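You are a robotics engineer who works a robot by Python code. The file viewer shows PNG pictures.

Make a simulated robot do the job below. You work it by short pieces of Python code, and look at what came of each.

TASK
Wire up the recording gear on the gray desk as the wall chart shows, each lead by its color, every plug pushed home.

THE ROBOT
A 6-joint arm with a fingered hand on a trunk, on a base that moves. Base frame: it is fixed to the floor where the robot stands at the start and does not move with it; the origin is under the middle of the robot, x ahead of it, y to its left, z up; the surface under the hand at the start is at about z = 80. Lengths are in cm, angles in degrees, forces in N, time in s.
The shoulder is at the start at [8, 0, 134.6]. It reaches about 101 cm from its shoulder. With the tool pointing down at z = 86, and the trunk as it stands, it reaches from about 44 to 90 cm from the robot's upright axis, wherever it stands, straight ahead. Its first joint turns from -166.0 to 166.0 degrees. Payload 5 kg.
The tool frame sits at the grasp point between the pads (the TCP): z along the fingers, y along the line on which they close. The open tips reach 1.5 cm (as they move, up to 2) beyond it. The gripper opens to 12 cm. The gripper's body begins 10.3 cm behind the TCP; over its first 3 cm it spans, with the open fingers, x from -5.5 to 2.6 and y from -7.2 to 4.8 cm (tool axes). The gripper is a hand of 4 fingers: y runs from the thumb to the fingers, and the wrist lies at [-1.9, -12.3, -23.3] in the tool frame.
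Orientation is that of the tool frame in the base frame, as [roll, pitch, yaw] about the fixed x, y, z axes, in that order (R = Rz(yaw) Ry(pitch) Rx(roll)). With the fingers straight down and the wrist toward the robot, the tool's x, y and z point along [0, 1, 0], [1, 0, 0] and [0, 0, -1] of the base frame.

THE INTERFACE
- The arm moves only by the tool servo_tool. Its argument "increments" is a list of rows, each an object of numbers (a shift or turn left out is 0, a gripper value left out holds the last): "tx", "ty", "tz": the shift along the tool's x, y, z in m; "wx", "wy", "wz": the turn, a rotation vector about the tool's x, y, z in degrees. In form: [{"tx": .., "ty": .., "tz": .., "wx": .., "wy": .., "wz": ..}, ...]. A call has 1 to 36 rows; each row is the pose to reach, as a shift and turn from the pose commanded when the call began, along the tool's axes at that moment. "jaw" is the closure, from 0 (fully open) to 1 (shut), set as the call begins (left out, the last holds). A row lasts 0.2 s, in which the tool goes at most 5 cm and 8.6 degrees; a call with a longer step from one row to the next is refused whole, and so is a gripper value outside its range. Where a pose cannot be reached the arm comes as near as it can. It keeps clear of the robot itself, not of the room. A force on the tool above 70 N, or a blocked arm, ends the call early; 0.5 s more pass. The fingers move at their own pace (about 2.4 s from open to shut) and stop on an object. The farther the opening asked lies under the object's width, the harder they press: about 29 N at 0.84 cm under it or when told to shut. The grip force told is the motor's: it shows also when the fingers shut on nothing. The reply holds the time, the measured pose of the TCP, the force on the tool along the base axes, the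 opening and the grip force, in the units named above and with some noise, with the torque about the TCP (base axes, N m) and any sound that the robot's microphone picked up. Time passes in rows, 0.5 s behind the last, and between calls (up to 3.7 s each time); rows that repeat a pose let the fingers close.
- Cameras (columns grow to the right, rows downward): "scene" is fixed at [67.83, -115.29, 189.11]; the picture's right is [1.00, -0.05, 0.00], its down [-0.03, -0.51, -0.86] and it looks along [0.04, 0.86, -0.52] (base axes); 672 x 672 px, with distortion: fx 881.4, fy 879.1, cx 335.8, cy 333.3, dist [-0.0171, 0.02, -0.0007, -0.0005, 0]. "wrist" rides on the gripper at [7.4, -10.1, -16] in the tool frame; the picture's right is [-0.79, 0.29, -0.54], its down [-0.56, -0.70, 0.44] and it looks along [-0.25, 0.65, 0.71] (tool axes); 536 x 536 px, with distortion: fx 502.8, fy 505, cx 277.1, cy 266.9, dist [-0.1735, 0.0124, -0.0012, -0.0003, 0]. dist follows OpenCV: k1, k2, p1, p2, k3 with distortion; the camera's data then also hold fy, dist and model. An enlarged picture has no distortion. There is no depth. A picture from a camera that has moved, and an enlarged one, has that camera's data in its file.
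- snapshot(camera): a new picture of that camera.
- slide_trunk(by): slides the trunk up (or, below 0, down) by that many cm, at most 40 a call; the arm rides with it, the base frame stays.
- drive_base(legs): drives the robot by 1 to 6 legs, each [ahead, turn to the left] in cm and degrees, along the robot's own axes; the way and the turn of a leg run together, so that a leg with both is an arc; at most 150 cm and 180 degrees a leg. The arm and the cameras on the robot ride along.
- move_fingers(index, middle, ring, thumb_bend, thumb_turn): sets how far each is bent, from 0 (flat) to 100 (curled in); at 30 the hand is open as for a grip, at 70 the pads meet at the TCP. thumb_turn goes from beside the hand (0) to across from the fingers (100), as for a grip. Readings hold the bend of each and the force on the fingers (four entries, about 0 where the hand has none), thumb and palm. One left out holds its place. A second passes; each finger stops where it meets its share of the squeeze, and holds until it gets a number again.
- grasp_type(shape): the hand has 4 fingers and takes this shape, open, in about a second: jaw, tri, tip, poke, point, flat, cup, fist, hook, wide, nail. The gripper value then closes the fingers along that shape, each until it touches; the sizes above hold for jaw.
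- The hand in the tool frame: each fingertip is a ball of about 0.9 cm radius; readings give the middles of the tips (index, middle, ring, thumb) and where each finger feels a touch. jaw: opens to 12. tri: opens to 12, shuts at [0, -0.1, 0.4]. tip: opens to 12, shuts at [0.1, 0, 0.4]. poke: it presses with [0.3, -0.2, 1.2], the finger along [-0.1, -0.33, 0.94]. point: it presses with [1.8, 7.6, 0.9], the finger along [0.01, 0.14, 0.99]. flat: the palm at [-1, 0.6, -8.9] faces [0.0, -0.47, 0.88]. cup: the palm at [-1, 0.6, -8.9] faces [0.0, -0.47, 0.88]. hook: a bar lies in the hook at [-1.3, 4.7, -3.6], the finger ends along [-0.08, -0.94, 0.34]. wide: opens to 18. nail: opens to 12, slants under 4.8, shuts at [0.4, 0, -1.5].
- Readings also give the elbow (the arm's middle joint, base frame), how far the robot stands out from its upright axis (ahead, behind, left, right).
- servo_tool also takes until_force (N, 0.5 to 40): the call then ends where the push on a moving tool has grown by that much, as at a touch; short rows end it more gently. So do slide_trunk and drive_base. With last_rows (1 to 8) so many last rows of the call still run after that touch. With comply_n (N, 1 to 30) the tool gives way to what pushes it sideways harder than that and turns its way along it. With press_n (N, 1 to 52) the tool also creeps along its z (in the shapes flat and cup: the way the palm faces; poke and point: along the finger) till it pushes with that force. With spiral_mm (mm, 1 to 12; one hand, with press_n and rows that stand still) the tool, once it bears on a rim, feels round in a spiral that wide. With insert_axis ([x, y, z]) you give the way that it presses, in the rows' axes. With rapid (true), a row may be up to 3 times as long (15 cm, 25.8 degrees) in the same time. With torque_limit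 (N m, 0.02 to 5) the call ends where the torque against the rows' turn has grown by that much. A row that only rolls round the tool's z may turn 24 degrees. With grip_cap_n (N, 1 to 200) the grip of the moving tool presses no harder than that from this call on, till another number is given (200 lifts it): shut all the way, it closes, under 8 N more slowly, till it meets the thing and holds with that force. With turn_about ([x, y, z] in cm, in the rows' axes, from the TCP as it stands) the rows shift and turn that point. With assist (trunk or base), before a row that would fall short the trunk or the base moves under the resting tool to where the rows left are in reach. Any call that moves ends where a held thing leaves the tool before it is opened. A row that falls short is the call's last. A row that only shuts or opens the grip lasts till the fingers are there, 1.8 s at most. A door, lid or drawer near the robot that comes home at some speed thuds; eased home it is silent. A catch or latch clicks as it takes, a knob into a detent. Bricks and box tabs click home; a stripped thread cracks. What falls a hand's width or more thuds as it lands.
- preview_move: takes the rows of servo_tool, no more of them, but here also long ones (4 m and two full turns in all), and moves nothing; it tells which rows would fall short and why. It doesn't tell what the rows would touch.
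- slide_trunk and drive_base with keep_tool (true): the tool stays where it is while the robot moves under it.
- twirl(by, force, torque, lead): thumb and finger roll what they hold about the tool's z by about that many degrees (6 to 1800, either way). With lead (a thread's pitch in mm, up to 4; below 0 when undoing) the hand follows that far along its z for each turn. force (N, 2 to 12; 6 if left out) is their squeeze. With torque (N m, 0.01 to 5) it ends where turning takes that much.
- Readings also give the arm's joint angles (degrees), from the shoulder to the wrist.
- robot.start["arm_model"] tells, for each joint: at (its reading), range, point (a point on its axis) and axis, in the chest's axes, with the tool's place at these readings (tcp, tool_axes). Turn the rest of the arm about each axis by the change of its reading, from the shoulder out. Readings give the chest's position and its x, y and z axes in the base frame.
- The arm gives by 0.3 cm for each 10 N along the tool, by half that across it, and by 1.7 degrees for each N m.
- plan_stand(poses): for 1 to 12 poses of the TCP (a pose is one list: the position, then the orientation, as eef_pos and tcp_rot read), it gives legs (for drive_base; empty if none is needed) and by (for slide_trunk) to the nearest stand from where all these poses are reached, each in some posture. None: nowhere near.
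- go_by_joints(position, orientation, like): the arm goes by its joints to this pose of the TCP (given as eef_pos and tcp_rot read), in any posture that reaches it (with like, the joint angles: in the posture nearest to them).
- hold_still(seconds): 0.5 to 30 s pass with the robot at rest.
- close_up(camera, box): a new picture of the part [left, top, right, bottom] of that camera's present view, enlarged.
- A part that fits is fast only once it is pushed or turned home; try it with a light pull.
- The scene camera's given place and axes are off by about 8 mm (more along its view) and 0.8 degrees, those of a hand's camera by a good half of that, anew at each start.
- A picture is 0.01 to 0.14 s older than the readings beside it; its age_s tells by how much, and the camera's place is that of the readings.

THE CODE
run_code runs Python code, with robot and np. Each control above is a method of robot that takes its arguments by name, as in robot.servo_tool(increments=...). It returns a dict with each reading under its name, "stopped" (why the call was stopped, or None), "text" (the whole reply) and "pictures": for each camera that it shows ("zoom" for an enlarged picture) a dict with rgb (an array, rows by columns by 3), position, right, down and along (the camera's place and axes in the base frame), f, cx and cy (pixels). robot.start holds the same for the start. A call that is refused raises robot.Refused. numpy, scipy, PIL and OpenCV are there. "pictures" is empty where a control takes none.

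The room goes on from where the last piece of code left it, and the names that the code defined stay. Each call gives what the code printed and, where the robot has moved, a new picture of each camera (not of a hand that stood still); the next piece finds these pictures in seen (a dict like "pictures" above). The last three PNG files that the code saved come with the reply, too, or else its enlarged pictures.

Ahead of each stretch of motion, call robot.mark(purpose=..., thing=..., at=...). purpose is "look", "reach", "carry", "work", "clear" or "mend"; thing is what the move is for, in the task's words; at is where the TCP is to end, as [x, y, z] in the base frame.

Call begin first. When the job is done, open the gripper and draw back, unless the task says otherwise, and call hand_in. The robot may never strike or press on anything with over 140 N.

Request:
begin()

```text
The code runs in /workdir/runs/start0.
time_s: 0.0
eef_pos: [62.79, 34.15, 108.39]
tcp_rot: [179.9, 0.1, 90.0]
ft_force: [0.8, -0.3, 0.1]
wrist_torque: [-0.01, -0.04, -0.01]
gripper_width: 11.97
gripper_force: 0.1
shape: jaw
bend: [30.0, 30.0, 30.0, 30.0, 97.0]
finger forces: [0.0, 0.0, 0.0, 0.0, 0.1, 0.1]
fingertips: [[0.85, 6.86, 0.38], [-1.34, 6.92, 0.49], [-3.65, 6.94, -0.02], [0.03, -6.91, 0.19]]
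joint angles: [-37.2, 41.7, 0.0, 101.7, -22.9, -110.8, 22.7]
elbow: [31.66, 18.2, 106.39]
trunk travel left (down, up): [-62.5, 21.5]
robot x, y, heading: [0.09, -0.14, 0.1]
stands out: [72.0, 29.6, 43.3, 33.8]
chest position: [0.03, -0.03, 134.55]
chest axes: [[1.0, 0.0, -0.0001], [0.0, 1.0, -0.0001], [0.0001, 0.0001, 1.0]]
at 0 s; pictures: scene, wrist
```

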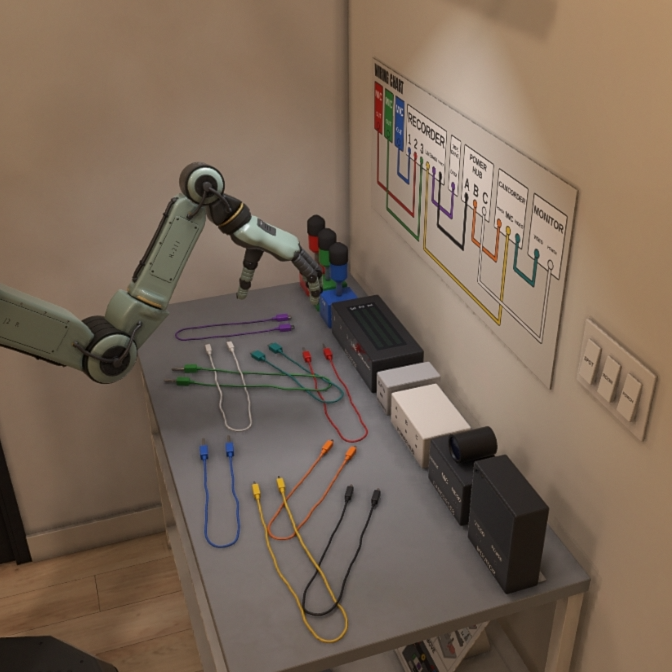

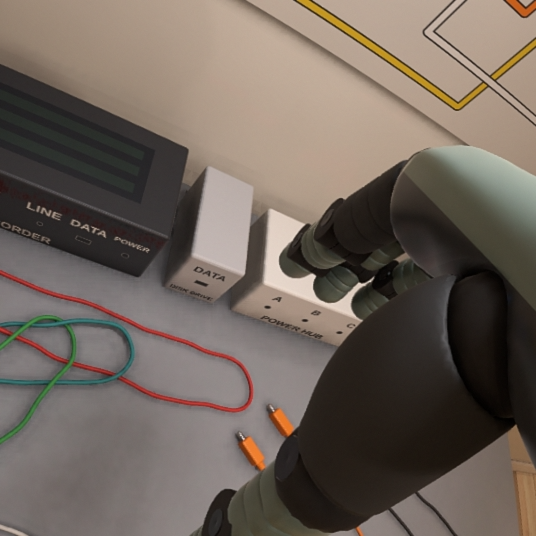

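```python
import json
print({k:(v if k not in('pictures',) else None) for k,v in robot.start.items()})
from PIL import Image
def save(p,name):
    Image.fromarray(p['rgb']).save(name)
z=robot.close_up(camera='scene',box=[360,40,600,400])
print(z['text'])
print({k:v for k,v in z['pictures']['zoom'].items() if k!='rgb'}, z['pictures']['zoom']['rgb'].shape)
save(z['pictures']['zoom'],'chart.png')
z=robot.close_up(camera='scene',box=[365,50,475,270]);save(z['pictures']['zoom'],'chart1.png')
z=robot.close_up(camera='scene',box=[440,130,590,380]);save(z['pictures']['zoom'],'chart2.png')
```

```text
{'stopped': None, 'text': 'time_s: 0.0\neef_pos: [62.79, 34.15, 108.39]\ntcp_rot: [179.9, 0.1, 90.0]\nft_force: [0.8, -0.3, 0.1]\nwrist_torque: [-0.01, -0.04, -0.01]\ngripper_width: 11.97\ngripper_force: 0.1\nshape: jaw\nbend: [30.0, 30.0, 30.0, 30.0, 97.0]\nfinger forces: [0.0, 0.0, 0.0, 0.0, 0.1, 0.1]\nfingertips: [[0.85, 6.86, 0.38], [-1.34, 6.92, 0.49], [-3.65, 6.94, -0.02], [0.03, -6.91, 0.19]]\njoint angles: [-37.2, 41.7, 0.0, 101.7, -22.9, -110.8, 22.7]\nelbow: [31.66, 18.2, 106.39]\ntrunk travel left (down, up): [-62.5, 21.5]\nrobot x, y, heading: [0.09, -0.14, 0.1]\nstands out: [72.0, 29.6, 43.3, 33.8]\nchest position: [0.03, -0.03, 134.55]\nchest axes: [[1.0, 0.0, -0.0001], [0.0, 1.0, -0.0001], [0.0001, 0.0001, 1.0]]', 'time_s': 0.0, 'eef_pos': [62.79, 34.15, 108.39], 'tcp_rot': [179.9, 0.1, 90.0], 'ft_force': [0.8, -0.3, 0.1], 'wrist_torque': [-0.01, -0.04, -0.01], 'gripper_width': 11.97, 'gripper_force': 0.1, 'shape': 'jaw', 'bend': [30.0, 30.0, 30.0, 30.0, 97.0], 'finger forces': [0.0, 0.0, 0.0, 0.0, 0.1, 0.1], 'fingertips': [[0.85, 6.86, 0.38], [-1.34, 6.92, 0.49], [-3.65, 6.94, -0.02], [0.03, -6.91, 0.19]], 'joint angles': [-37.2, 41.7, 0.0, 101.7, -22.9, -110.8, 22.7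], 'elbow': [31.66, 18.2, 106.39], 'trunk travel left (down, up)': [-62.5, 21.5], 'robot x, y, heading': [0.09, -0.14, 0.1], 'stands out': [72.0, 29.6, 43.3, 33.8], 'chest position': [0.03, -0.03, 134.55], 'chest axes': [[1.0, 0.0, -0.0001], [0.0, 1.0, -0.0001], [0.0001, 0.0001, 1.0]], 'pictures': None, 'arm_model': {'at': [-37.2, 41.66, 0.0, 101.75, -22.89, -110.82, 22.68], 'range': [[-164.0, 164.0], [-66.0, 124.0], [0.0, 0.0], [2.0, 147.0], [-164.0, 164.0], [-115.0, 115.0], [-172.0, 172.0]], 'point': [[7.99, -0.02, 10.51], [7.99, -0.02, 0.01], [14.46, 4.89, -9.12], [31.85, 18.09, -27.83], [39.49, 23.89, -21.4], [50.46, 32.22, -2.84], [54.68, 32.22, -8.43]], 'axis': [[0.0001, 0.0001, -1.0], [0.6045, -0.7966, 0.0], [0.0, 0.0, 0.0], [0.6045, -0.7966, 0.0], [0.4748, 0.3603, 0.803], [0.3081, -0.9227, 0.2318], [0.6018, 0.0004, -0.7986]], 'slides': [False, False, False, False, False, False, False], 'tcp': [62.76, 34.17, -26.14], 'tool_axes': [[-0.0002, 1.0, 0.0003], [1.0, 0.0002, 0.0], [0.0, 0.0003, -1.0]]}}
1.86 times; it has an f, cx and cy of its own
{'position': array([  67.83, -115.29,  189.11]), 'right': array([ 0.9987, -0.0508,  0.    ]), 'down': array([-0.0262, -0.5149, -0.8568]), 'along': array([ 0.0435,  0.8557, -0.5156]), 'f': 1637.8, 'cx': 67.3, 'cy': 547.3, 'age_s': 0.094} (672, 672, 3)
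at 0 s; pictures: chart.png, chart1.png, chart2.png
```

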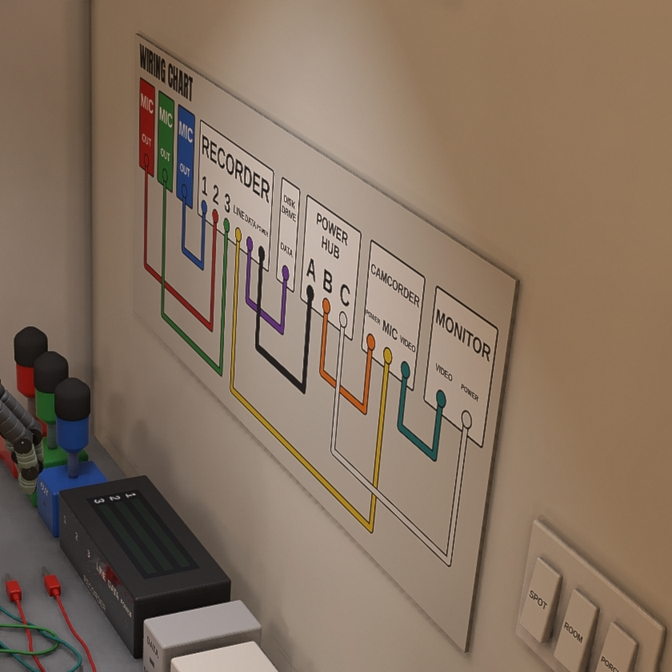

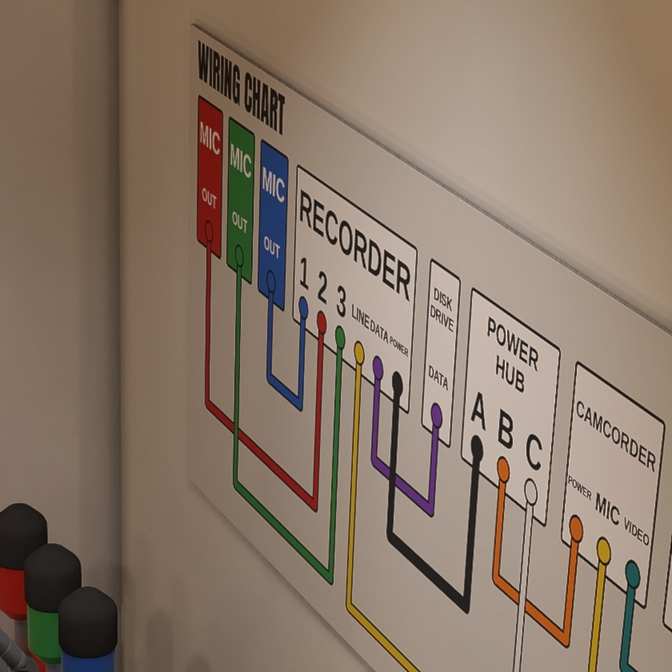

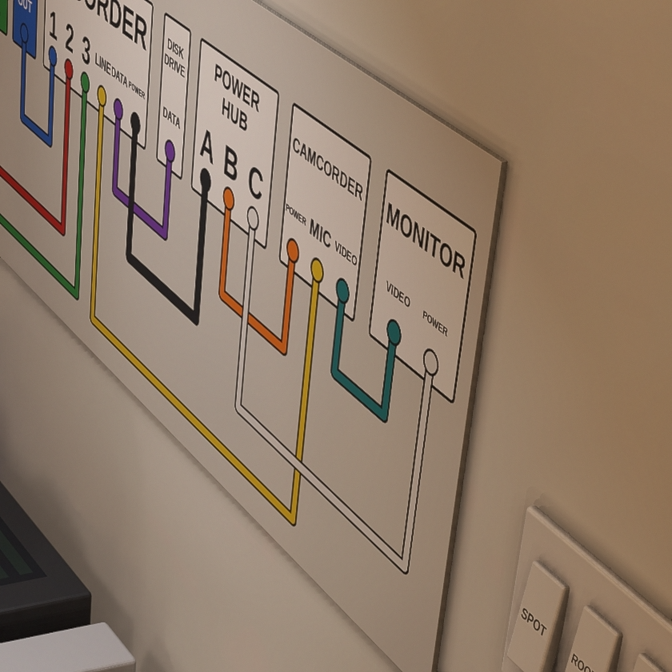

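```python
Z={}
def cu(cam,box,name):
    z=robot.close_up(camera=cam,box=box)['pictures']['zoom']; save(z,name+'.png'); Z[name]=z; return z
cu('scene',[150,270,380,500],'a')
cu('scene',[180,420,410,650],'b')
cu('scene',[360,350,600,600],'c')
```

```text
at 0 s; pictures: a.png, b.png, c.png
```

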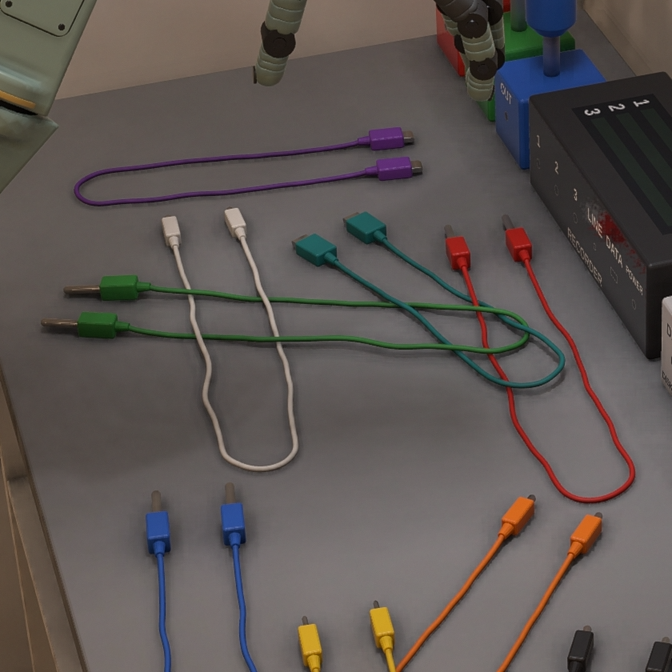

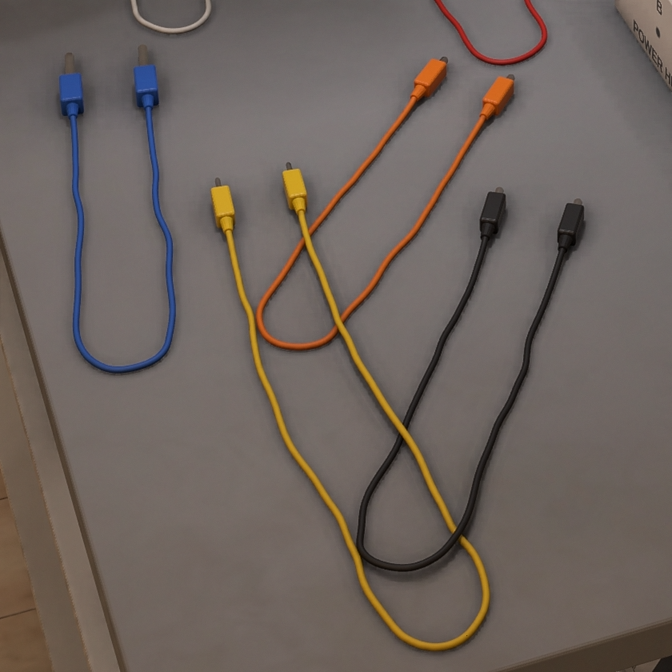

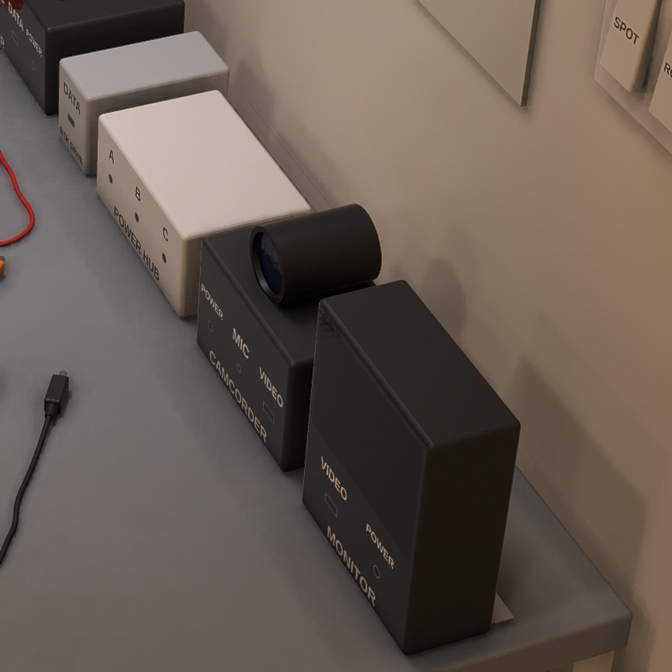

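```python
import cv2
from scipy.spatial.transform import Rotation as Rot
np.set_printoptions(precision=2,suppress=True,linewidth=160)
S0=robot.start['pictures']['scene']; W0=robot.start['pictures']['wrist']
print({k:v for k,v in S0.items() if k!='rgb'}); print({k:v for k,v in W0.items() if k!='rgb'})
def Kd(p):
    K=np.array([[p['f'],0,p['cx']],[0,p.get('fy',p['f']),p['cy']],[0,0,1.]])
    d=np.array(p.get('dist',[0,0,0,0,0]),float); return K,d
def ray(p,u,v):
    K,d=Kd(p)
    n=cv2.undistortPointsIter(np.array([[[u,v]]],float),K,d,None,None,(cv2.TERM_CRITERIA_COUNT|cv2.TERM_CRITERIA_EPS,50,1e-9))[0,0]
    r=n[0]*np.array(p['right'])+n[1]*np.array(p['down'])+np.array(p['along'])
    return np.array(p['position'],float),r/np.linalg.norm(r)
def onz(p,u,v,z):
    o,r=ray(p,u,v); return o+r*(z-o[2])/r[2]
def onx(p,u,v,x):
    o,r=ray(p,u,v); return o+r*(x-o[0])/r[0]
def proj(p,P):
    K,d=Kd(p); P=np.atleast_2d(np.array(P,float))
    M=np.array([p['right'],p['down'],p['along']],float)
    c=(P-np.array(p['position']))@M.T
    return cv2.projectPoints(c,np.zeros(3),np.zeros(3),K,d)[0][:,0,:]
def tri(obs):
    A=np.zeros((3,3));b=np.zeros(3);rs=[]
    for p,u,v in obs:
        o,r=ray(p,u,v);M=np.eye(3)-np.outer(r,r);A+=M;b+=M@o;rs.append((o,M))
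    X=np.linalg.solve(A,b); return X,[round(float(np.linalg.norm(M@(X-o))),2) for o,M in rs]
for n,(u,v) in dict(desk_near_right=(590,581),desk_far_left=(135,305),desk_far=(300,284),desk_near_left=(226,671),mon_fl=(505,594),mon_fr=(536,586),mon_bl=(468,540)).items():
    print(n,onz(S0,u,v,80))
for n,(u,v) in dict(pur1=(386,138),pur2=(394,168),wh1=(171,230),wh2=(235,221),te1=(315,249),te2=(365,227),r1=(458,250),r2=(518,243),g1=(119,288),g2=(98,325),b1=(158,528),b2=(233,518),o1=(518,513),o2=(586,532),y1=(310,638),y2=(383,620)).items():
    print(n,onz(Z['a'],u,v,80.7))
for n,(u,v) in dict(k1=(493,208),k2=(571,218)).items():
    print(n,onz(Z['b'],u,v,80.7))
cu('wrist',[0,130,200,330],'w1');cu('wrist',[160,190,360,390],'w2');cu('wrist',[200,370,320,490],'w3')
```

```text
{'position': array([  67.83, -115.29,  189.11]), 'right': array([ 1.  , -0.05,  0.  ]), 'down': array([-0.03, -0.51, -0.86]), 'along': array([ 0.04,  0.86, -0.52]), 'f': 881.4, 'cx': 335.8, 'cy': 333.3, 'fy': 879.1, 'dist': array([-0.02,  0.02, -0.  , -0.  ,  0.  ]), 'model': 'radial', 'age_s': 0.094}
{'position': array([ 52.67,  41.5 , 124.5 ]), 'right': array([ 0.29, -0.79,  0.54]), 'down': array([-0.7 , -0.56, -0.44]), 'along': array([ 0.65, -0.25, -0.71]), 'f': 502.8, 'cx': 277.1, 'cy': 266.9, 'fy': 505.0, 'dist': array([-0.17,  0.01, -0.  , -0.  ,  0.  ]), 'model': 'radial', 'age_s': 0.117}
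desk_near_right [114.63 -15.16  80.  ]
desk_far_left [26.85 82.31 80.  ]
desk_far [68.86 91.62 80.  ]
desk_near_left [ 56.06 -29.67  80.  ]
mon_fl [100.12 -17.17  80.  ]
mon_fr [105.52 -15.75  80.  ]
mon_bl [96.33 -4.76 80.  ]
pur1 [64.19 72.94 80.7 ]
pur2 [64.86 67.93 80.7 ]
wh1 [47.11 59.14 80.7 ]
wh2 [52.13 60.25 80.7 ]
te1 [58.63 55.74 80.7 ]
te2 [62.53 58.81 80.7 ]
r1 [69.87 55.02 80.7 ]
r2 [74.62 55.81 80.7 ]
g1 [43.73 50.91 80.7 ]
g2 [42.62 45.91 80.7 ]
b1 [48.99 21.35 80.7 ]
b2 [53.96 22.17 80.7 ]
o1 [73.16 21.74 80.7 ]
o2 [77.62 19.47 80.7 ]
y1 [59.46  9.75 80.7 ]
y2 [64.08 11.24 80.7 ]
k1 [76.54  8.08 80.7 ]
k2 [81.38  6.89 80.7 ]
at 0 s; pictures: w1.png, w2.png, w3.png
```

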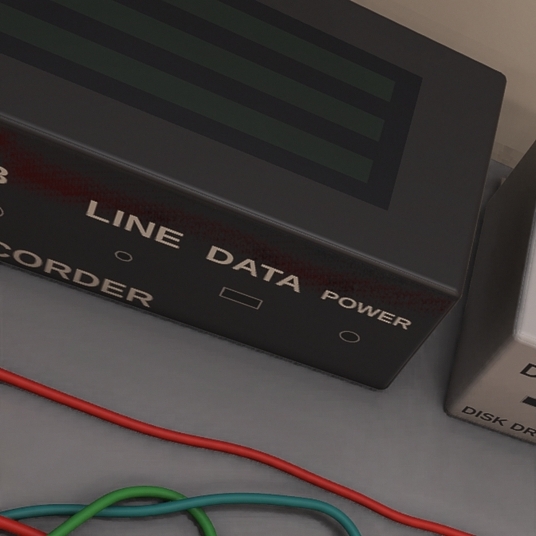

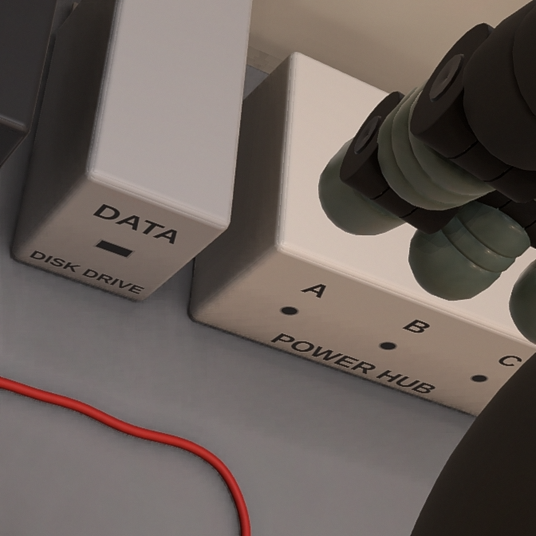

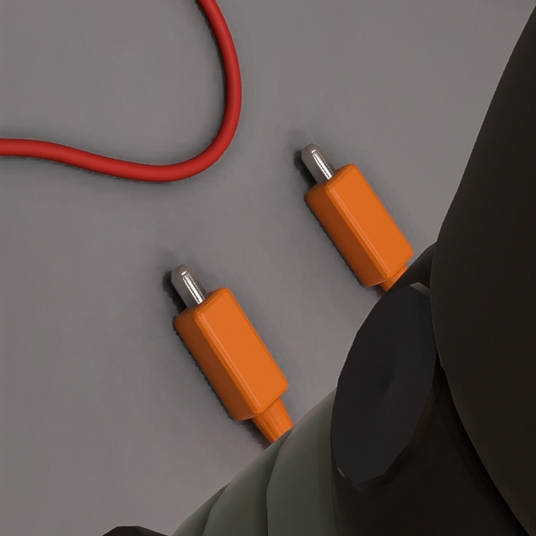

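```python
cu('scene',[280,250,392,362],'s1');cu('scene',[325,310,437,422],'s2');cu('scene',[370,380,482,492],'s3')
```

```text
at 0 s; pictures: s1.png, s2.png, s3.png
```

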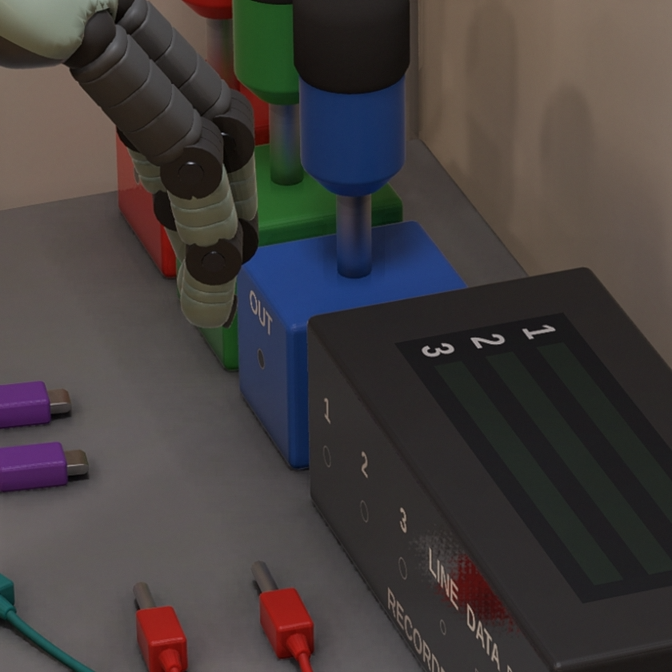

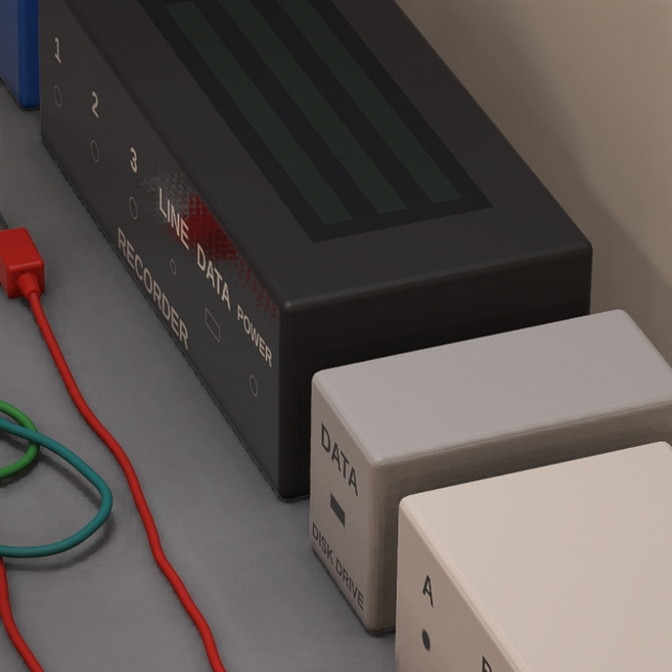

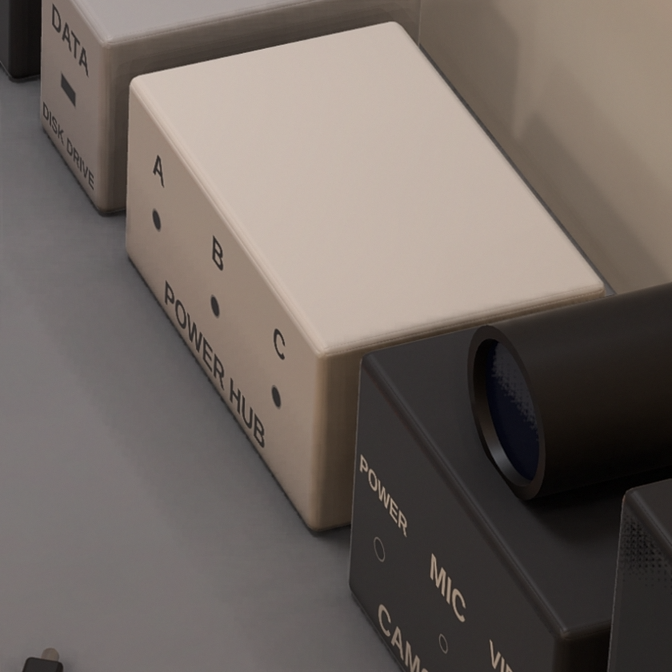

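```python
cu('scene',[420,455,560,595],'s4');cu('scene',[235,300,347,412],'s5');cu('scene',[150,320,262,432],'s6')
```

```text
at 0 s; pictures: s4.png, s5.png, s6.png
```

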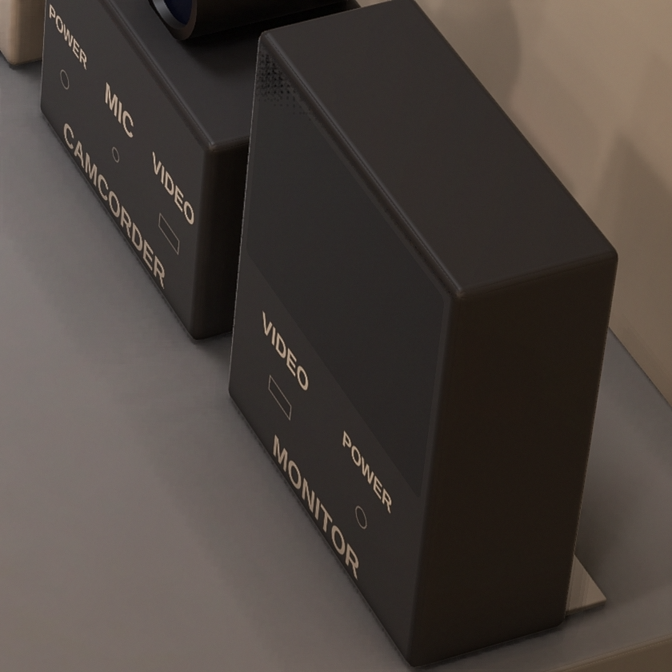

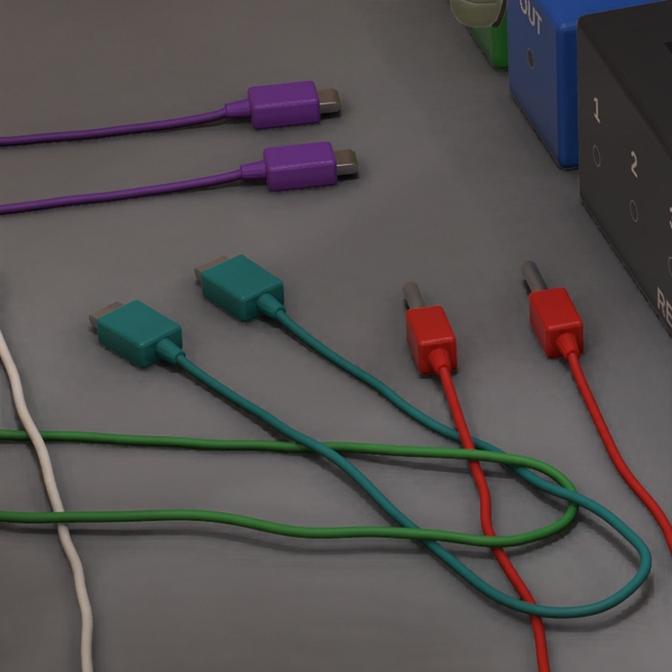

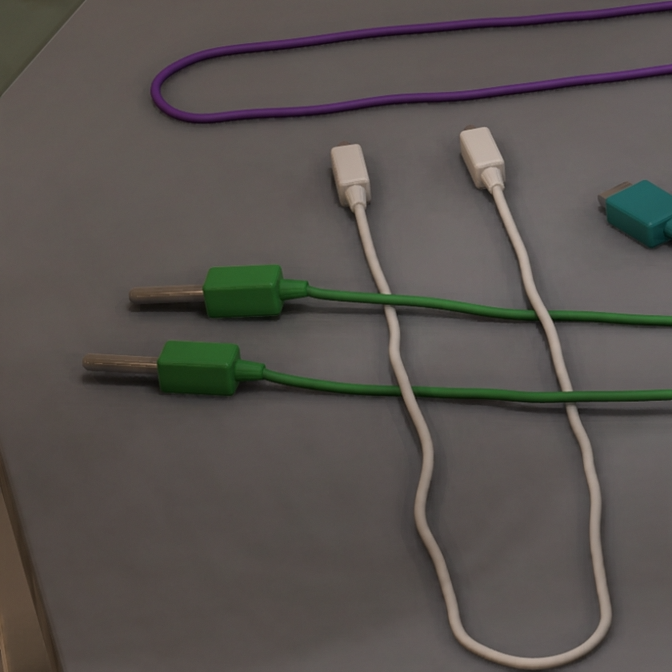

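```python
pairs=dict(LINE=(('w1',124,256),('s2',173,267)),DATA=(('w1',241,298),('s2',212,324)),POW=(('w1',349,336),('s2',253.5,385)),
 DD=(('w2',114,249),('s2',337.5,509)),A=(('w2',289,311),('s3',156.5,219)),B=(('w2',388,346),('s3',214.5,306)),C=(('w2',479,378),('s3',276.5,397)),
 ot1=(('w3',181,270),('b',445,60)),ot2=(('w3',311,149),('b',512,76)),
 rec_corner=(('w1',385,388),('s2',284,499)),rec_top=(('w1',458,292),('s2',285,307)),dd_top=(('w2',228,226),('s2',376,464)),hub_bl=(('w2',190,317),('s3',127,258)),hub_tl=(('w2',279,246),('s3',131,80)))
for n,o in pairs.items():
    print(n,*tri([(Z[a],u,v) for a,u,v in o]))
print(robot.start['pictures']['wrist']['right'].tolist())
```

```text
LINE [79.34 50.25 82.85] [1.19, 1.19]
DATA [80.5  46.13 82.95] [1.19, 1.19]
POW [81.71 42.05 82.96] [1.16, 1.16]
DD [83.98 34.04 83.06] [1.15, 1.15]
A [86.24 26.31 83.12] [1.12, 1.12]
B [87.65 21.46 83.14] [1.08, 1.08]
C [89.09 16.65 83.13] [1.05, 1.05]
ot1 [73.22 23.11 80.33] [1.09, 1.09]
ot2 [77.67 20.96 80.38] [1.11, 1.11]
rec_corner [82.66 39.6  79.68] [1.14, 1.14]
rec_top [82.67 39.7  87.82] [1.04, 1.04]
dd_top [85.02 31.28 86.84] [1.07, 1.07]
hub_bl [85.69 29.07 79.51] [1.06, 1.06]
hub_tl [85.62 29.08 86.87] [1.07, 1.07]
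[0.2895, -0.7889, 0.5421]
at 0 s; pictures: none, as the robot has not moved
```

```python
cu('scene',[0,440,232,672],'s7');cu('scene',[200,150,370,320],'s8')
for n,(u,v,z) in dict(floor1=(30,562,0),floor2=(150,541,0),base1=(75,640,30),base2=(112,664,30),base1b=(75,640,20),desk_far=(300,284,80),desk_far2=(200,297,80)).items():
    P=onz(S0,u,v,z); a=np.radians(16.2); print(n,P,P[0]*np.cos(a)+P[1]*np.sin(a),-P[0]*np.sin(a)+P[1]*np.cos(a))
```

```text
floor1 [-11.64  73.78   0.  ] 9.406392227963662 74.09286335378341
floor2 [22.15 80.69 -0.  ] 43.78646927271476 71.30863278256356
base1 [16.73 19.43 30.  ] 21.483633292054762 13.99683846337683
base2 [25.99 12.58 30.  ] 28.469353122614447 4.833806843092737
base1b [13.51 27.9  20.  ] 20.761604331452055 23.02411922559871
desk_far [68.86 91.62 80.  ] 91.68525397807278 68.76903612509035
desk_far2 [42.99 85.74 80.  ] 65.20679335893603 70.33756918016041
at 0 s; pictures: s7.png, s8.png
```

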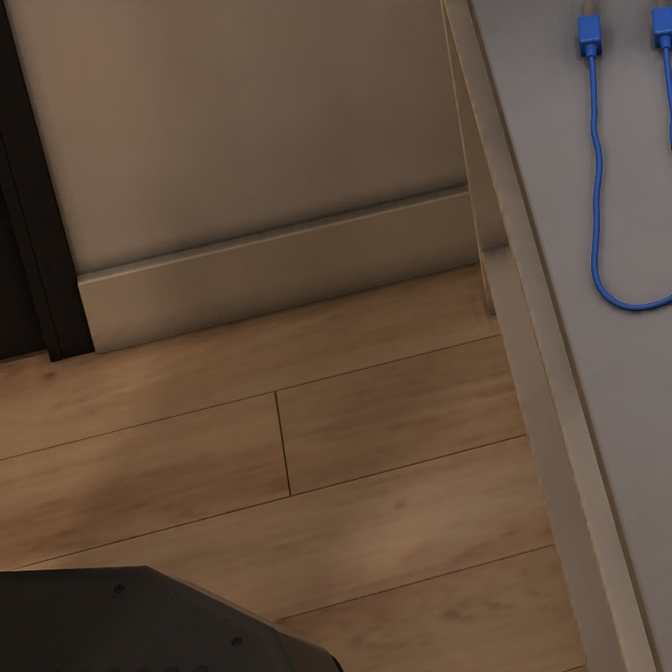

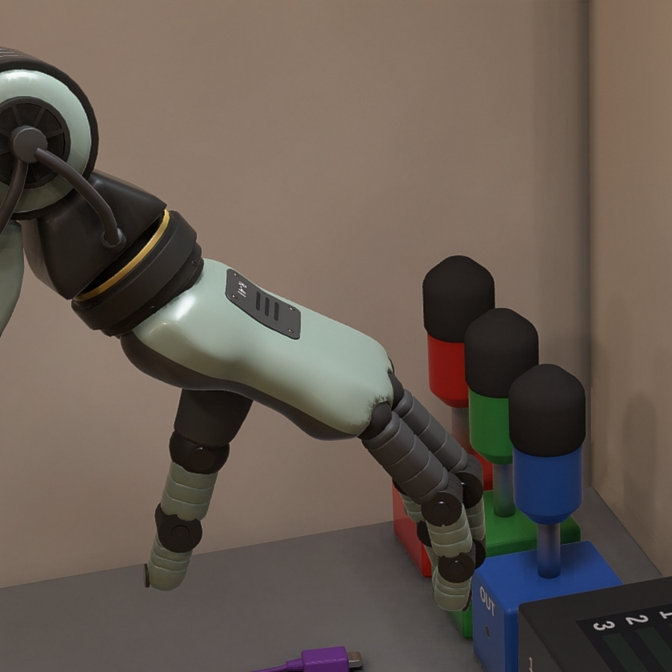

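```python
from scipy.optimize import least_squares
CAL={'scene':np.zeros(6),'wrist':np.zeros(6)}
def camof(p):
    return 'scene' if np.linalg.norm(np.array(p['position'])-np.array(S0['position']))<1e-3 else 'wrist'
def corr(p,cal=None):
    c=(cal or CAL)[camof(p)]
    R=np.array([p['right'],p['down'],p['along']],float).T
    U,_,Vt=np.linalg.svd(R);R=U@Vt
    R2=R@Rot.from_rotvec(np.radians(c[:3])).as_matrix()
    q=dict(p);q['position']=np.array(p['position'])+R@c[3:];q['right'],q['down'],q['along']=R2.T
    return q
OBS=[]  # (picname, point, u, v, sigma_px)
for n,o in pairs.items():
    for a,u,v in o: OBS.append((a,n,u,v,2.0 if n in('LINE','DATA','POW','DD','A','B','C') else 4))
KNOWN=[] # (picname, X, u,v,sigma)
PRI={'rec_corner':(2,80,0.3),'hub_bl':(2,80,0.3),'ot1':(2,80.6,0.3),'ot2':(2,80.6,0.3)}
SAMEZ=[['LINE','DATA','POW'],['A','B','C']]
PTS={}
def ba(verbose=True):
    names=sorted(set(o[1] for o in OBS))
    names=[n for n in names if len(set((tuple(np.round(Z[o[0]]['position'],0))) for o in OBS if o[1]==n))>=2]
    X0=[]
    for n in names:
        X0.append(tri([(corr(Z[o[0]]),o[2],o[3]) for o in OBS if o[1]==n])[0])
    idx={n:i for i,n in enumerate(names)}
    pics={}
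    for o in OBS:
        if o[1] in idx: pics.setdefault(o[0],[]).append(o)
    def res(x,detail=False):
        cal={'scene':x[:6],'wrist':x[6:12]};X=x[12:].reshape(-1,3);r=[];det=[]
        for a,os in pics.items():
            q=corr(Z[a],cal);uv=proj(q,np.array([X[idx[o[1]]] for o in os]))
            for o,w in zip(os,uv):
                e=w-np.array(o[2:4]);r+=list(e/o[4]);det.append((a,o[1],e,o[4]))
        for a,P,u,v,s in KNOWN:
            e=proj(corr(Z[a],cal),P)[0]-[u,v];r+=list(e/s);det.append((a,'known',e,s))
        r+=list(x[:3]/0.6)+list(x[3:6]/np.array([.6,.6,1.0]))+list(x[6:9]/0.35)+list(x[9:12]/np.array([.3,.3,.5]))
        for n,(k,val,s) in PRI.items():
            if n in idx:r.append((X[idx[n],k]-val)/s)
        for g in SAMEZ:
            g=[n for n in g if n in idx]
            if len(g)>1:
                zz=np.array([X[idx[n],2] for n in g]);r+=list((zz-zz.mean())/0.02)
        return det if detail else np.array(r)
    s=least_squares(res,np.r_[CAL['scene'],CAL['wrist'],np.ravel(X0)],loss='soft_l1',f_scale=2.0)
    CAL['scene']=s.x[:6].copy();CAL['wrist']=s.x[6:12].copy()
    for n in names:PTS[n]=s.x[12:].reshape(-1,3)[idx[n]].copy()
    if verbose:
        sd=np.sqrt(np.diag(np.linalg.inv(s.jac.T@s.jac)))
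        print('cal',CAL,'sd',sd[:12],'rms',np.sqrt(np.mean(s.fun**2)).round(2))
        for a,n,e,sg in res(s.x,True):
            if np.linalg.norm(e)>2.5*sg:print(' outlier',a,n,e)
    return s
ba()
for n in PTS:print(n,PTS[n])
```

```text
cal {'scene': array([-0.19, -0.64,  0.  , -0.16, -0.02,  0.24]), 'wrist': array([ 0.06,  0.14,  0.01,  0.09, -0.06, -0.13])} sd [0.19 0.22 0.44 0.58 0.56 0.95 0.32 0.33 0.29 0.29 0.3  0.45] rms 0.22
A [84.93 26.17 83.44]
B [86.36 21.38 83.44]
C [87.82 16.6  83.44]
DATA [79.05 45.64 83.46]
DD [82.61 33.79 83.46]
LINE [77.85 49.63 83.46]
POW [80.27 41.64 83.46]
dd_top [83.64 31.09 87.21]
hub_bl [84.34 28.85 79.9 ]
hub_tl [84.26 28.93 87.23]
ot1 [72.15 22.94 80.52]
ot2 [76.54 20.8  80.58]
rec_corner [81.27 39.25 80.1 ]
rec_top [81.2  39.35 88.29]
at 0 s; pictures: none, as the robot has not moved
```

```python
TH=np.radians(16.8);Dv=np.array([np.cos(TH),np.sin(TH),0]);Tv=np.array([-np.sin(TH),np.cos(TH),0]);UP=np.array([0,0,1.])
def dk(P):return np.array([P@Dv,P@Tv,P[2]])
def G(n,u,v,z):return onz(corr(Z[n]),u,v,z)
Z['S0']=S0;Z['W0']=W0
for n in ['LINE','DATA','POW','DD','A','B','C']:print(n,dk(PTS[n]))
for n,a in dict(R1=('s2',57.5,96),R2=('s2',95,151),R3=('s2',133,208),MB=('s1',262,358),CP=('s4',65,79),CM=('s4',115.5,155),CV=('s4',169,233),MV=('s4',280,397),MP=('s4',361.5,517)).items():
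    print(n,G(*a,83.45),dk(G(*a,83.45)))
for n,a in dict(blue_near=('s1',293,468),blue_far=('s1',240,397),green_near=('s1',228,366),red_near=('s1',166,276),red_far=('s1',119,210),rec_far=('s1',312,508),rec_near=('s2',284,499),hub_near=('s3',316,533),cam_far=('s3',350,598),cam_near=('s4',198,341),mon_far=('s4',229,396),mon_near=('s4',414,668),mon_back=('s4',563,627),deskcorner=('s1',420,142),dnr=('S0',590,581),dnl=('S0',226,671),dfl=('S0',140,352),dfar=('s8',0,588),dfar2=('s8',390,521)).items():
    print(n,dk(G(*a,80)))
for n,(u,v) in dict(pur1=(386,138),pur2=(394,168),wh1=(171,230),wh2=(235,221),te1=(315,249),te2=(365,227),r1=(458,250),r2=(518,243),g1=(119,288),g2=(98,325),b1=(158,528),b2=(233,518),o1=(518,513),o2=(586,532),y1=(310,638),y2=(383,620)).items():
    print(n,G('a',u,v,80.7),dk(G('a',u,v,80.7)))
for n,(u,v) in dict(k1=(493,208),k2=(571,218)).items():print(n,dk(G('b',u,v,80.7)))
for n,(u,v) in dict(f1=(95,351),f2=(478,265)).items():print(n,dk(G('s7',u,v,0)))
```

```text
LINE [88.88 25.01 83.46]
DATA [88.87 20.85 83.46]
POW [88.88 16.67 83.46]
DD [88.85  8.47 83.46]
A [88.87  0.51 83.44]
B [88.85 -4.5  83.44]
C [88.87 -9.49 83.44]
R1 [74.07 62.26 83.45] [88.9  38.19 83.45]
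R2 [75.34 58.05 83.45] [88.91 33.79 83.45]
R3 [76.59 53.83 83.45] [88.88 29.4  83.45]
MB [71.76 70.13 83.45] [88.97 46.39 83.45]
CP [90.1   9.04 83.45] [ 88.87 -17.39  83.45]
CM [91.4   4.6  83.45] [ 88.83 -22.02  83.45]
CV [92.73  0.24 83.45] [ 88.85 -26.57  83.45]
MV [95.29 -8.27 83.45] [ 88.83 -35.46  83.45]
MP [ 97.03 -14.02  83.45] [ 88.84 -41.47  83.45]
blue_near [89.19 43.24 80.  ]
blue_far [88.96 49.38 80.  ]
green_near [89.3  51.99 80.  ]
red_near [89.22 60.27 80.  ]
red_far [89.1 66.7 80. ]
rec_far [88.9  40.05 80.  ]
rec_near [89.18 14.24 80.  ]
hub_near [ 89.15 -12.34  80.  ]
cam_far [ 88.88 -15.56  80.  ]
cam_near [ 89.19 -28.8   80.  ]
mon_far [ 88.99 -31.72  80.  ]
mon_near [ 89.13 -45.26  80.  ]
mon_back [ 94.76 -45.34  80.  ]
deskcorner [103.73  68.31  80.  ]
dnr [103.32 -47.33  80.  ]
dnl [ 43.44 -44.57  80.  ]
dfl [44.6  47.71 80.  ]
dfar [62.83 68.19 80.  ]
dfar2 [89.37 68.5  80.  ]
pur1 [61.62 71.71 80.7 ] [79.72 50.83 80.7 ]
pur2 [62.34 66.75 80.7 ] [78.97 45.88 80.7 ]
wh1 [44.75 58.05 80.7 ] [59.62 42.64 80.7 ]
wh2 [49.74 59.14 80.7 ] [64.71 42.24 80.7 ]
te1 [56.26 54.68 80.7 ] [69.66 36.08 80.7 ]
te2 [60.11 57.72 80.7 ] [74.23 37.88 80.7 ]
r1 [67.44 53.97 80.7 ] [80.16 32.17 80.7 ]
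r2 [72.16 54.75 80.7 ] [84.9  31.56 80.7 ]
g1 [41.46 49.89 80.7 ] [54.11 35.78 80.7 ]
g2 [40.38 44.93 80.7 ] [51.65 31.34 80.7 ]
b1 [46.96 20.57 80.7 ] [50.9   6.12 80.7 ]
b2 [51.91 21.4  80.7 ] [55.87  5.48 80.7 ]
o1 [71.04 21.   80.7 ] [74.08 -0.43 80.7 ]
o2 [75.49 18.77 80.7 ] [77.7  -3.85 80.7 ]
y1 [57.51  9.08 80.7 ] [57.68 -7.93 80.7 ]
y2 [62.09 10.57 80.7 ] [62.5  -7.82 80.7 ]
k1 [ 73.51 -14.39  80.7 ]
k2 [ 77.79 -16.9   80.7 ]
f1 [ 7.58 73.69  0.  ]
f2 [46.21 72.95 -0.  ]
at 0 s; pictures: none, as the robot has not moved
```

```python
AM=robot.start['arm_model'];JI=[0,1,3,4,5,6]
AX=np.array(AM['axis'])[JI];AX/=np.linalg.norm(AX,axis=1)[:,None];PT=np.array(AM['point'])[JI];Q0=np.array(AM['at'])[JI];RNG=np.array(AM['range'])[JI]
TCP0=np.array(AM['tcp']);RT0=np.array(AM['tool_axes']).T
def rod(a,t):
    K=np.array([[0,-a[2],a[1]],[a[2],0,-a[0]],[-a[1],a[0],0]]);return np.eye(3)+np.sin(t)*K+(1-np.cos(t))*K@K
def fk(q,full=False):
    R=np.eye(3);t=np.zeros(3);ps=[];axs=[]
    for i in range(6):
        ps.append(R@PT[i]+t);axs.append(R@AX[i])
        Ri=rod(AX[i],np.radians(q[i]-Q0[i]));t=t+R@(PT[i]-Ri@PT[i]);R=R@Ri
    return (R@TCP0+t,R@RT0,np.array(ps),np.array(axs)) if full else (R@TCP0+t,R@RT0)
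def ik(P,R,stand,q0=None,it=60):
    x,y,h,zc=stand;Rc=rod(UP,np.radians(h));P=Rc.T@(P-np.array([x,y,zc]));R=Rc.T@R
    q=np.array(Q0 if q0 is None else q0,float)
    for k in range(it):
        p,r,ps,axs=fk(q,True);e=np.r_[P-p,20*Rot.from_matrix(R@r.T).as_rotvec()]
        if np.linalg.norm(e)<0.02:break
        J=np.vstack([np.cross(axs,p-ps).T,20*axs.T])
        dq=np.degrees(J.T@np.linalg.solve(J@J.T+1.0*np.eye(6),e));m=np.abs(dq).max()
        if m>15:dq*=15/m
        q=np.clip(q+dq,RNG[:,0],RNG[:,1])
    return q,np.linalg.norm(e),(Rc@ps.T).T+np.array([x,y,zc])
def W(d,t,z):return d*Dv+t*Tv+z*UP
def Rplug(head,alpha,roll=0):
    # head: heading of the plug, degrees left of the desk's depth axis
    a=TH+np.radians(head);f=np.array([np.cos(a),np.sin(a),0]);r=np.cross(f,UP);al=np.radians(alpha)
    R=np.array([f*np.cos(al)+UP*np.sin(al),r,-UP*np.cos(al)+f*np.sin(al)]).T
    return rod(f,np.radians(roll))@R
SOCK=dict(MR=63.4,MG=55,MB=46.39,R1=38.19,R2=33.79,R3=29.4,LINE=25.0,DATA=20.85,POW=16.67,DD=8.47,A=.51,B=-4.5,C=-9.49,CP=-17.39,CM=-22.02,CV=-26.57,MV=-35.46,MP=-41.47)
PICK=dict(p1=(79.7,50.8,-12),p2=(79,45.9,-12),w1=(59.6,42.6,85),w2=(64.7,42.2,85),t1=(69.7,36,110),t2=(74.2,37.9,110),r1=(80.2,32.2,85),g1=(54.1,35.8,165),g2=(51.6,31.3,165),b1=(50.9,6.1,80),b2=(55.9,5.5,80),o1=(74.1,-.4,48),o2=(77.7,-3.9,48),y1=(57.7,-7.9,88),y2=(62.5,-7.8,88),k1=(73.5,-14.4,60),k2=(77.8,-16.9,60))
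def survey(stand,al):
    out=[]
    for n,t in SOCK.items():
        q,e,ps=ik(W(87,t,83.5),Rplug(0,al,{'MR':30,'MG':15}.get(n,0)),stand);out.append((n,q,e,ps))
    for n,(d,t,h) in PICK.items():
        q,e,ps=ik(W(d,t,81.3),Rplug(h,al),stand);out.append((n,q,e,ps))
    return out
for st in [(0,0,0,134.6),(8,0,0,134.6)]:
    print(st)
    for n,q,e,ps in survey(st,30):print(' ',n,q.round(0),round(e,1),'elbow',dk(ps[2]).round(0),'wrist',dk(ps[4]).round(0))
```

```text
(0, 0, 0, 134.6)
  MR [-61.  71.   2. -21. -53. 153.] 19.7 elbow [ 35.  24. 120.] wrist [ 58.  48. 111.]
  MG [-60.  70.   2. -30. -61. 151.] 17.6 elbow [ 35.  24. 120.] wrist [ 59.  46. 110.]
  MB [-59.  69.   2. -41. -69. 149.] 15.9 elbow [ 36.  23. 119.] wrist [ 60.  45. 108.]
  R1 [-55.  66.   5. -42. -71. 148.] 12.2 elbow [ 37.  20. 117.] wrist [ 63.  41. 107.]
  R2 [-52.  65.   7. -44. -71. 146.] 10.2 elbow [ 37.  19. 116.] wrist [ 64.  38. 107.]
  R3 [-50.  63.   9. -45. -69. 145.] 8.1 elbow [ 38.  17. 115.] wrist [ 66.  35. 106.]
  LINE [-47.  61.  11. -47. -67. 144.] 6.1 elbow [ 38.  15. 114.] wrist [ 67.  31. 105.]
  DATA [-45.  59.  17. -45. -72. 139.] 5.3 elbow [ 42.  16. 121.] wrist [ 68.  30. 105.]
  POW [-42.  58.  17. -46. -71. 138.] 3.9 elbow [ 43.  14. 121.] wrist [ 70.  27. 104.]
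  DD [-36.  57.  18. -47. -68. 135.] 1.6 elbow [ 44.  10. 120.] wrist [ 72.  20. 103.]
  A [-30.  55.  21. -48. -66. 130.] 0.0 elbow [ 42.   6. 114.] wrist [ 74.  13. 103.]
  B [-26.  50.  32. -46. -66. 122.] 0.0 elbow [ 41.   3. 111.] wrist [ 74.   8. 103.]
  C [-21.  48.  36. -44. -65. 117.] 0.0 elbow [ 40.   0. 110.] wrist [ 74.   3. 103.]
  CP [-14.  48.  37. -42. -61. 111.] 0.0 elbow [ 40.  -4. 110.] wrist [ 74.  -5. 103.]
  CM [-10.  49.  34. -41. -57. 109.] 0.0 elbow [ 41.  -6. 111.] wrist [ 74. -10. 103.]
  CV [ -7.  51.  29. -41. -53. 107.] 0.0 elbow [ 41.  -8. 112.] wrist [ 74. -14. 103.]
  MV [  1.  63.   5. -45. -37. 111.] 1.3 elbow [ 42. -13. 115.] wrist [ 72. -23. 103.]
  MP [  6.  62.   7. -39. -34. 102.] 3.3 elbow [ 41. -16. 115.] wrist [ 71. -28. 104.]
  p1 [-64.  64.   9. -37. -80. 160.] 16.7 elbow [ 32.  24. 116.] wrist [ 55.  49. 107.]
  p2 [-62.  60.  17. -36. -86. 158.] 14.6 elbow [ 35.  26. 122.] wrist [ 56.  47. 107.]
  w1 [-57.  18.  84. -10. -57.  58.] 0.0 elbow [20.  8. 97.] wrist [ 46.  30. 101.]
  w2 [-53.  24.  75.  -7. -53.  54.] 0.0 elbow [24. 10. 99.] wrist [ 51.  30. 101.]
  t1 [-38.  32.  61.  28. -55.   4.] 0.0 elbow [ 31.   7. 102.] wrist [ 63.  19. 101.]
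  t2 [-38.  43.  42.  31. -48.  -2.] 0.0 elbow [ 36.   9. 107.] wrist [ 67.  21. 101.]
  r1 [-37.  41.  46.   9. -41.  32.] 0.0 elbow [ 35.   8. 106.] wrist [ 67.  20. 101.]
  g1 [-39.  35.  57.  46. -89. -43.] 0.0 elbow [ 32.   8. 103.] wrist [ 64.  20. 101.]
  g2 [-36.  28.  69.  46. -94. -41.] 0.0 elbow [ 29.   5. 100.] wrist [ 61.  16. 101.]
  b1 [-12. -12. 119.  22. -67.  14.] 0.0 elbow [ 3. -2. 94.] wrist [ 36.  -5. 101.]
  b2 [-11.  -5. 113.  22. -67.  14.] 0.0 elbow [ 8. -2. 94.] wrist [ 41.  -5. 101.]
  o1 [-17.  15.  88.  -7. -58.  54.] 0.0 elbow [22. -2. 96.] wrist [ 56.  -2. 101.]
  o2 [-13.  21.  80.  -4. -55.  50.] 0.0 elbow [26. -3. 98.] wrist [ 60.  -6. 101.]
  y1 [ 10.   6. 101.  38. -80. -12.] 0.0 elbow [15. -6. 94.] wrist [ 45. -21. 101.]
  y2 [  7.  12.  93.  37. -77. -11.] 0.0 elbow [19. -7. 96.] wrist [ 50. -21. 101.]
  k1 [  3.  20.  81.  20. -59.  17.] 0.0 elbow [24. -8. 98.] wrist [ 56. -20. 101.]
  k2 [  4.  28.  69.  21. -55.  14.] 0.0 elbow [ 28. -10. 100.] wrist [ 60. -22. 101.]
(8, 0, 0, 134.6)
  MR [-66.  67.   9. -22. -57. 159.] 16.3 elbow [ 40.  23. 117.] wrist [ 62.  48. 110.]
  MG [-65.  66.  10. -32. -66. 156.] 14.0 elbow [ 40.  23. 117.] wrist [ 63.  47. 109.]
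  MB [-63.  64.  10. -42. -74. 153.] 12.2 elbow [ 40.  22. 116.] wrist [ 63.  46. 107.]
  R1 [-60.  60.  17. -41. -81. 148.] 9.0 elbow [ 44.  22. 122.] wrist [ 66.  42. 106.]
  R2 [-57.  59.  18. -43. -81. 147.] 6.9 elbow [ 45.  21. 122.] wrist [ 68.  40. 106.]
  R3 [-55.  57.  21. -44. -81. 145.] 4.8 elbow [ 45.  19. 120.] wrist [ 69.  38. 105.]
  LINE [-52.  55.  24. -45. -81. 143.] 2.7 elbow [ 46.  17. 119.] wrist [ 71.  35. 104.]
  DATA [-50.  58.  17. -47. -78. 144.] 1.3 elbow [ 48.  16. 120.] wrist [ 72.  32. 103.]
  POW [-47.  53.  27. -47. -80. 139.] 0.0 elbow [ 45.  13. 113.] wrist [ 74.  29. 103.]
  DD [-40.  41.  49. -46. -83. 127.] 0.0 elbow [ 42.   7. 106.] wrist [ 74.  21. 103.]
  A [-33.  35.  60. -44. -81. 118.] 0.0 elbow [ 41.   3. 104.] wrist [ 74.  13. 103.]
  B [-29.  33.  64. -43. -79. 114.] 0.0 elbow [ 40.   1. 103.] wrist [ 74.   8. 103.]
  C [-24.  32.  66. -42. -77. 110.] 0.0 elbow [ 40.  -2. 102.] wrist [ 74.   3. 103.]
  CP [-16.  31.  68. -39. -73. 103.] 0.0 elbow [ 39.  -5. 102.] wrist [ 74.  -5. 103.]
  CM [-12.  31.  67. -37. -70. 100.] 0.0 elbow [ 40.  -7. 102.] wrist [ 74. -10. 103.]
  CV [ -7.  32.  65. -35. -66.  96.] 0.0 elbow [ 40.  -9. 102.] wrist [ 74. -14. 103.]
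  MV [  1.  36.  59. -32. -60.  90.] 0.0 elbow [ 41. -13. 104.] wrist [ 74. -23. 103.]
  MP [  6.  40.  51. -30. -54.  87.] 0.0 elbow [ 42. -16. 106.] wrist [ 74. -29. 103.]
  p1 [-69.  61.  17. -34. -91. 163.] 15.3 elbow [ 39.  26. 123.] wrist [ 58.  50. 107.]
  p2 [-67.  58.  21. -36. -93. 162.] 12.3 elbow [ 40.  25. 121.] wrist [ 59.  49. 106.]
  w1 [-65.  13.  92. -16. -61.  66.] 0.0 elbow [24.  5. 96.] wrist [ 46.  30. 101.]
  w2 [-61.  17.  85. -13. -58.  62.] 0.0 elbow [27.  6. 97.] wrist [ 51.  30. 101.]
  t1 [-44.  22.  78.  22. -59.  13.] 0.0 elbow [32.  4. 98.] wrist [ 63.  19. 101.]
  t2 [-43.  30.  65.  24. -55.  10.] 0.0 elbow [ 37.   6. 101.] wrist [ 67.  21. 101.]
  r1 [-42.  29.  68.   3. -50.  40.] 0.0 elbow [ 36.   5. 101.] wrist [ 67.  20. 101.]
  g1 [-44.  25.  74.  46. -90. -34.] 0.0 elbow [33.  5. 99.] wrist [ 64.  20. 101.]
  g2 [-41.  18.  84.  46. -94. -34.] 0.0 elbow [30.  2. 97.] wrist [ 61.  16. 101.]
  b1 [-16. -24. 128.  20. -62.  17.] 0.0 elbow [ 3. -4. 96.] wrist [ 36.  -5. 101.]
  b2 [-15. -16. 123.  20. -65.  17.] 0.0 elbow [ 8. -4. 94.] wrist [ 41.  -5. 101.]
  o1 [-20.   5. 102. -10. -62.  57.] 0.0 elbow [22. -4. 94.] wrist [ 56.  -2. 101.]
  o2 [-16.  10.  96.  -6. -60.  52.] 0.0 elbow [26. -5. 95.] wrist [ 60.  -6. 101.]
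  y1 [ 12.  -5. 113.  39. -83. -13.] 0.0 elbow [15. -5. 94.] wrist [ 45. -21. 101.]
  y2 [  8.   1. 107.  38. -80. -10.] 0.0 elbow [19. -7. 94.] wrist [ 50. -21. 101.]
  k1 [  4.   9.  97.  19. -64.  18.] 0.0 elbow [25. -8. 95.] wrist [ 56. -20. 101.]
  k2 [  5.  15.  88.  20. -62.  16.] 0.0 elbow [ 29. -10.  96.] wrist [ 60. -22. 101.]
at 0 s; pictures: none, as the robot has not moved
```

```python
for h in (15,20,25,30,35):
    print(h,[G('s7',u,v,h)[:2].round(1) for u,v in [(0,571),(147,567),(280,632),(338,660)]])
cu('scene',[0,560,140,672],'s9')
cu('scene',[290,420,402,532],'s10');cu('scene',[185,420,297,532],'s11')
```

```text
15 [array([-9.2, 32.8]), array([ 3.1, 32.6]), array([15.7, 25.5]), array([20.9, 22.5])]
20 [array([-7. , 28.5]), array([ 5. , 28.4]), array([17.2, 21.4]), array([22.3, 18.5])]
25 [array([-4.8, 24.3]), array([ 6.8, 24.1]), array([18.6, 17.4]), array([23.6, 14.6])]
30 [array([-2.6, 20. ]), array([ 8.7, 19.9]), array([20.1, 13.3]), array([24.9, 10.6])]
35 [array([-0.4, 15.8]), array([10.6, 15.6]), array([21.6,  9.3]), array([26.3,  6.7])]
at 0 s; pictures: s9.png, s10.png, s11.png
```

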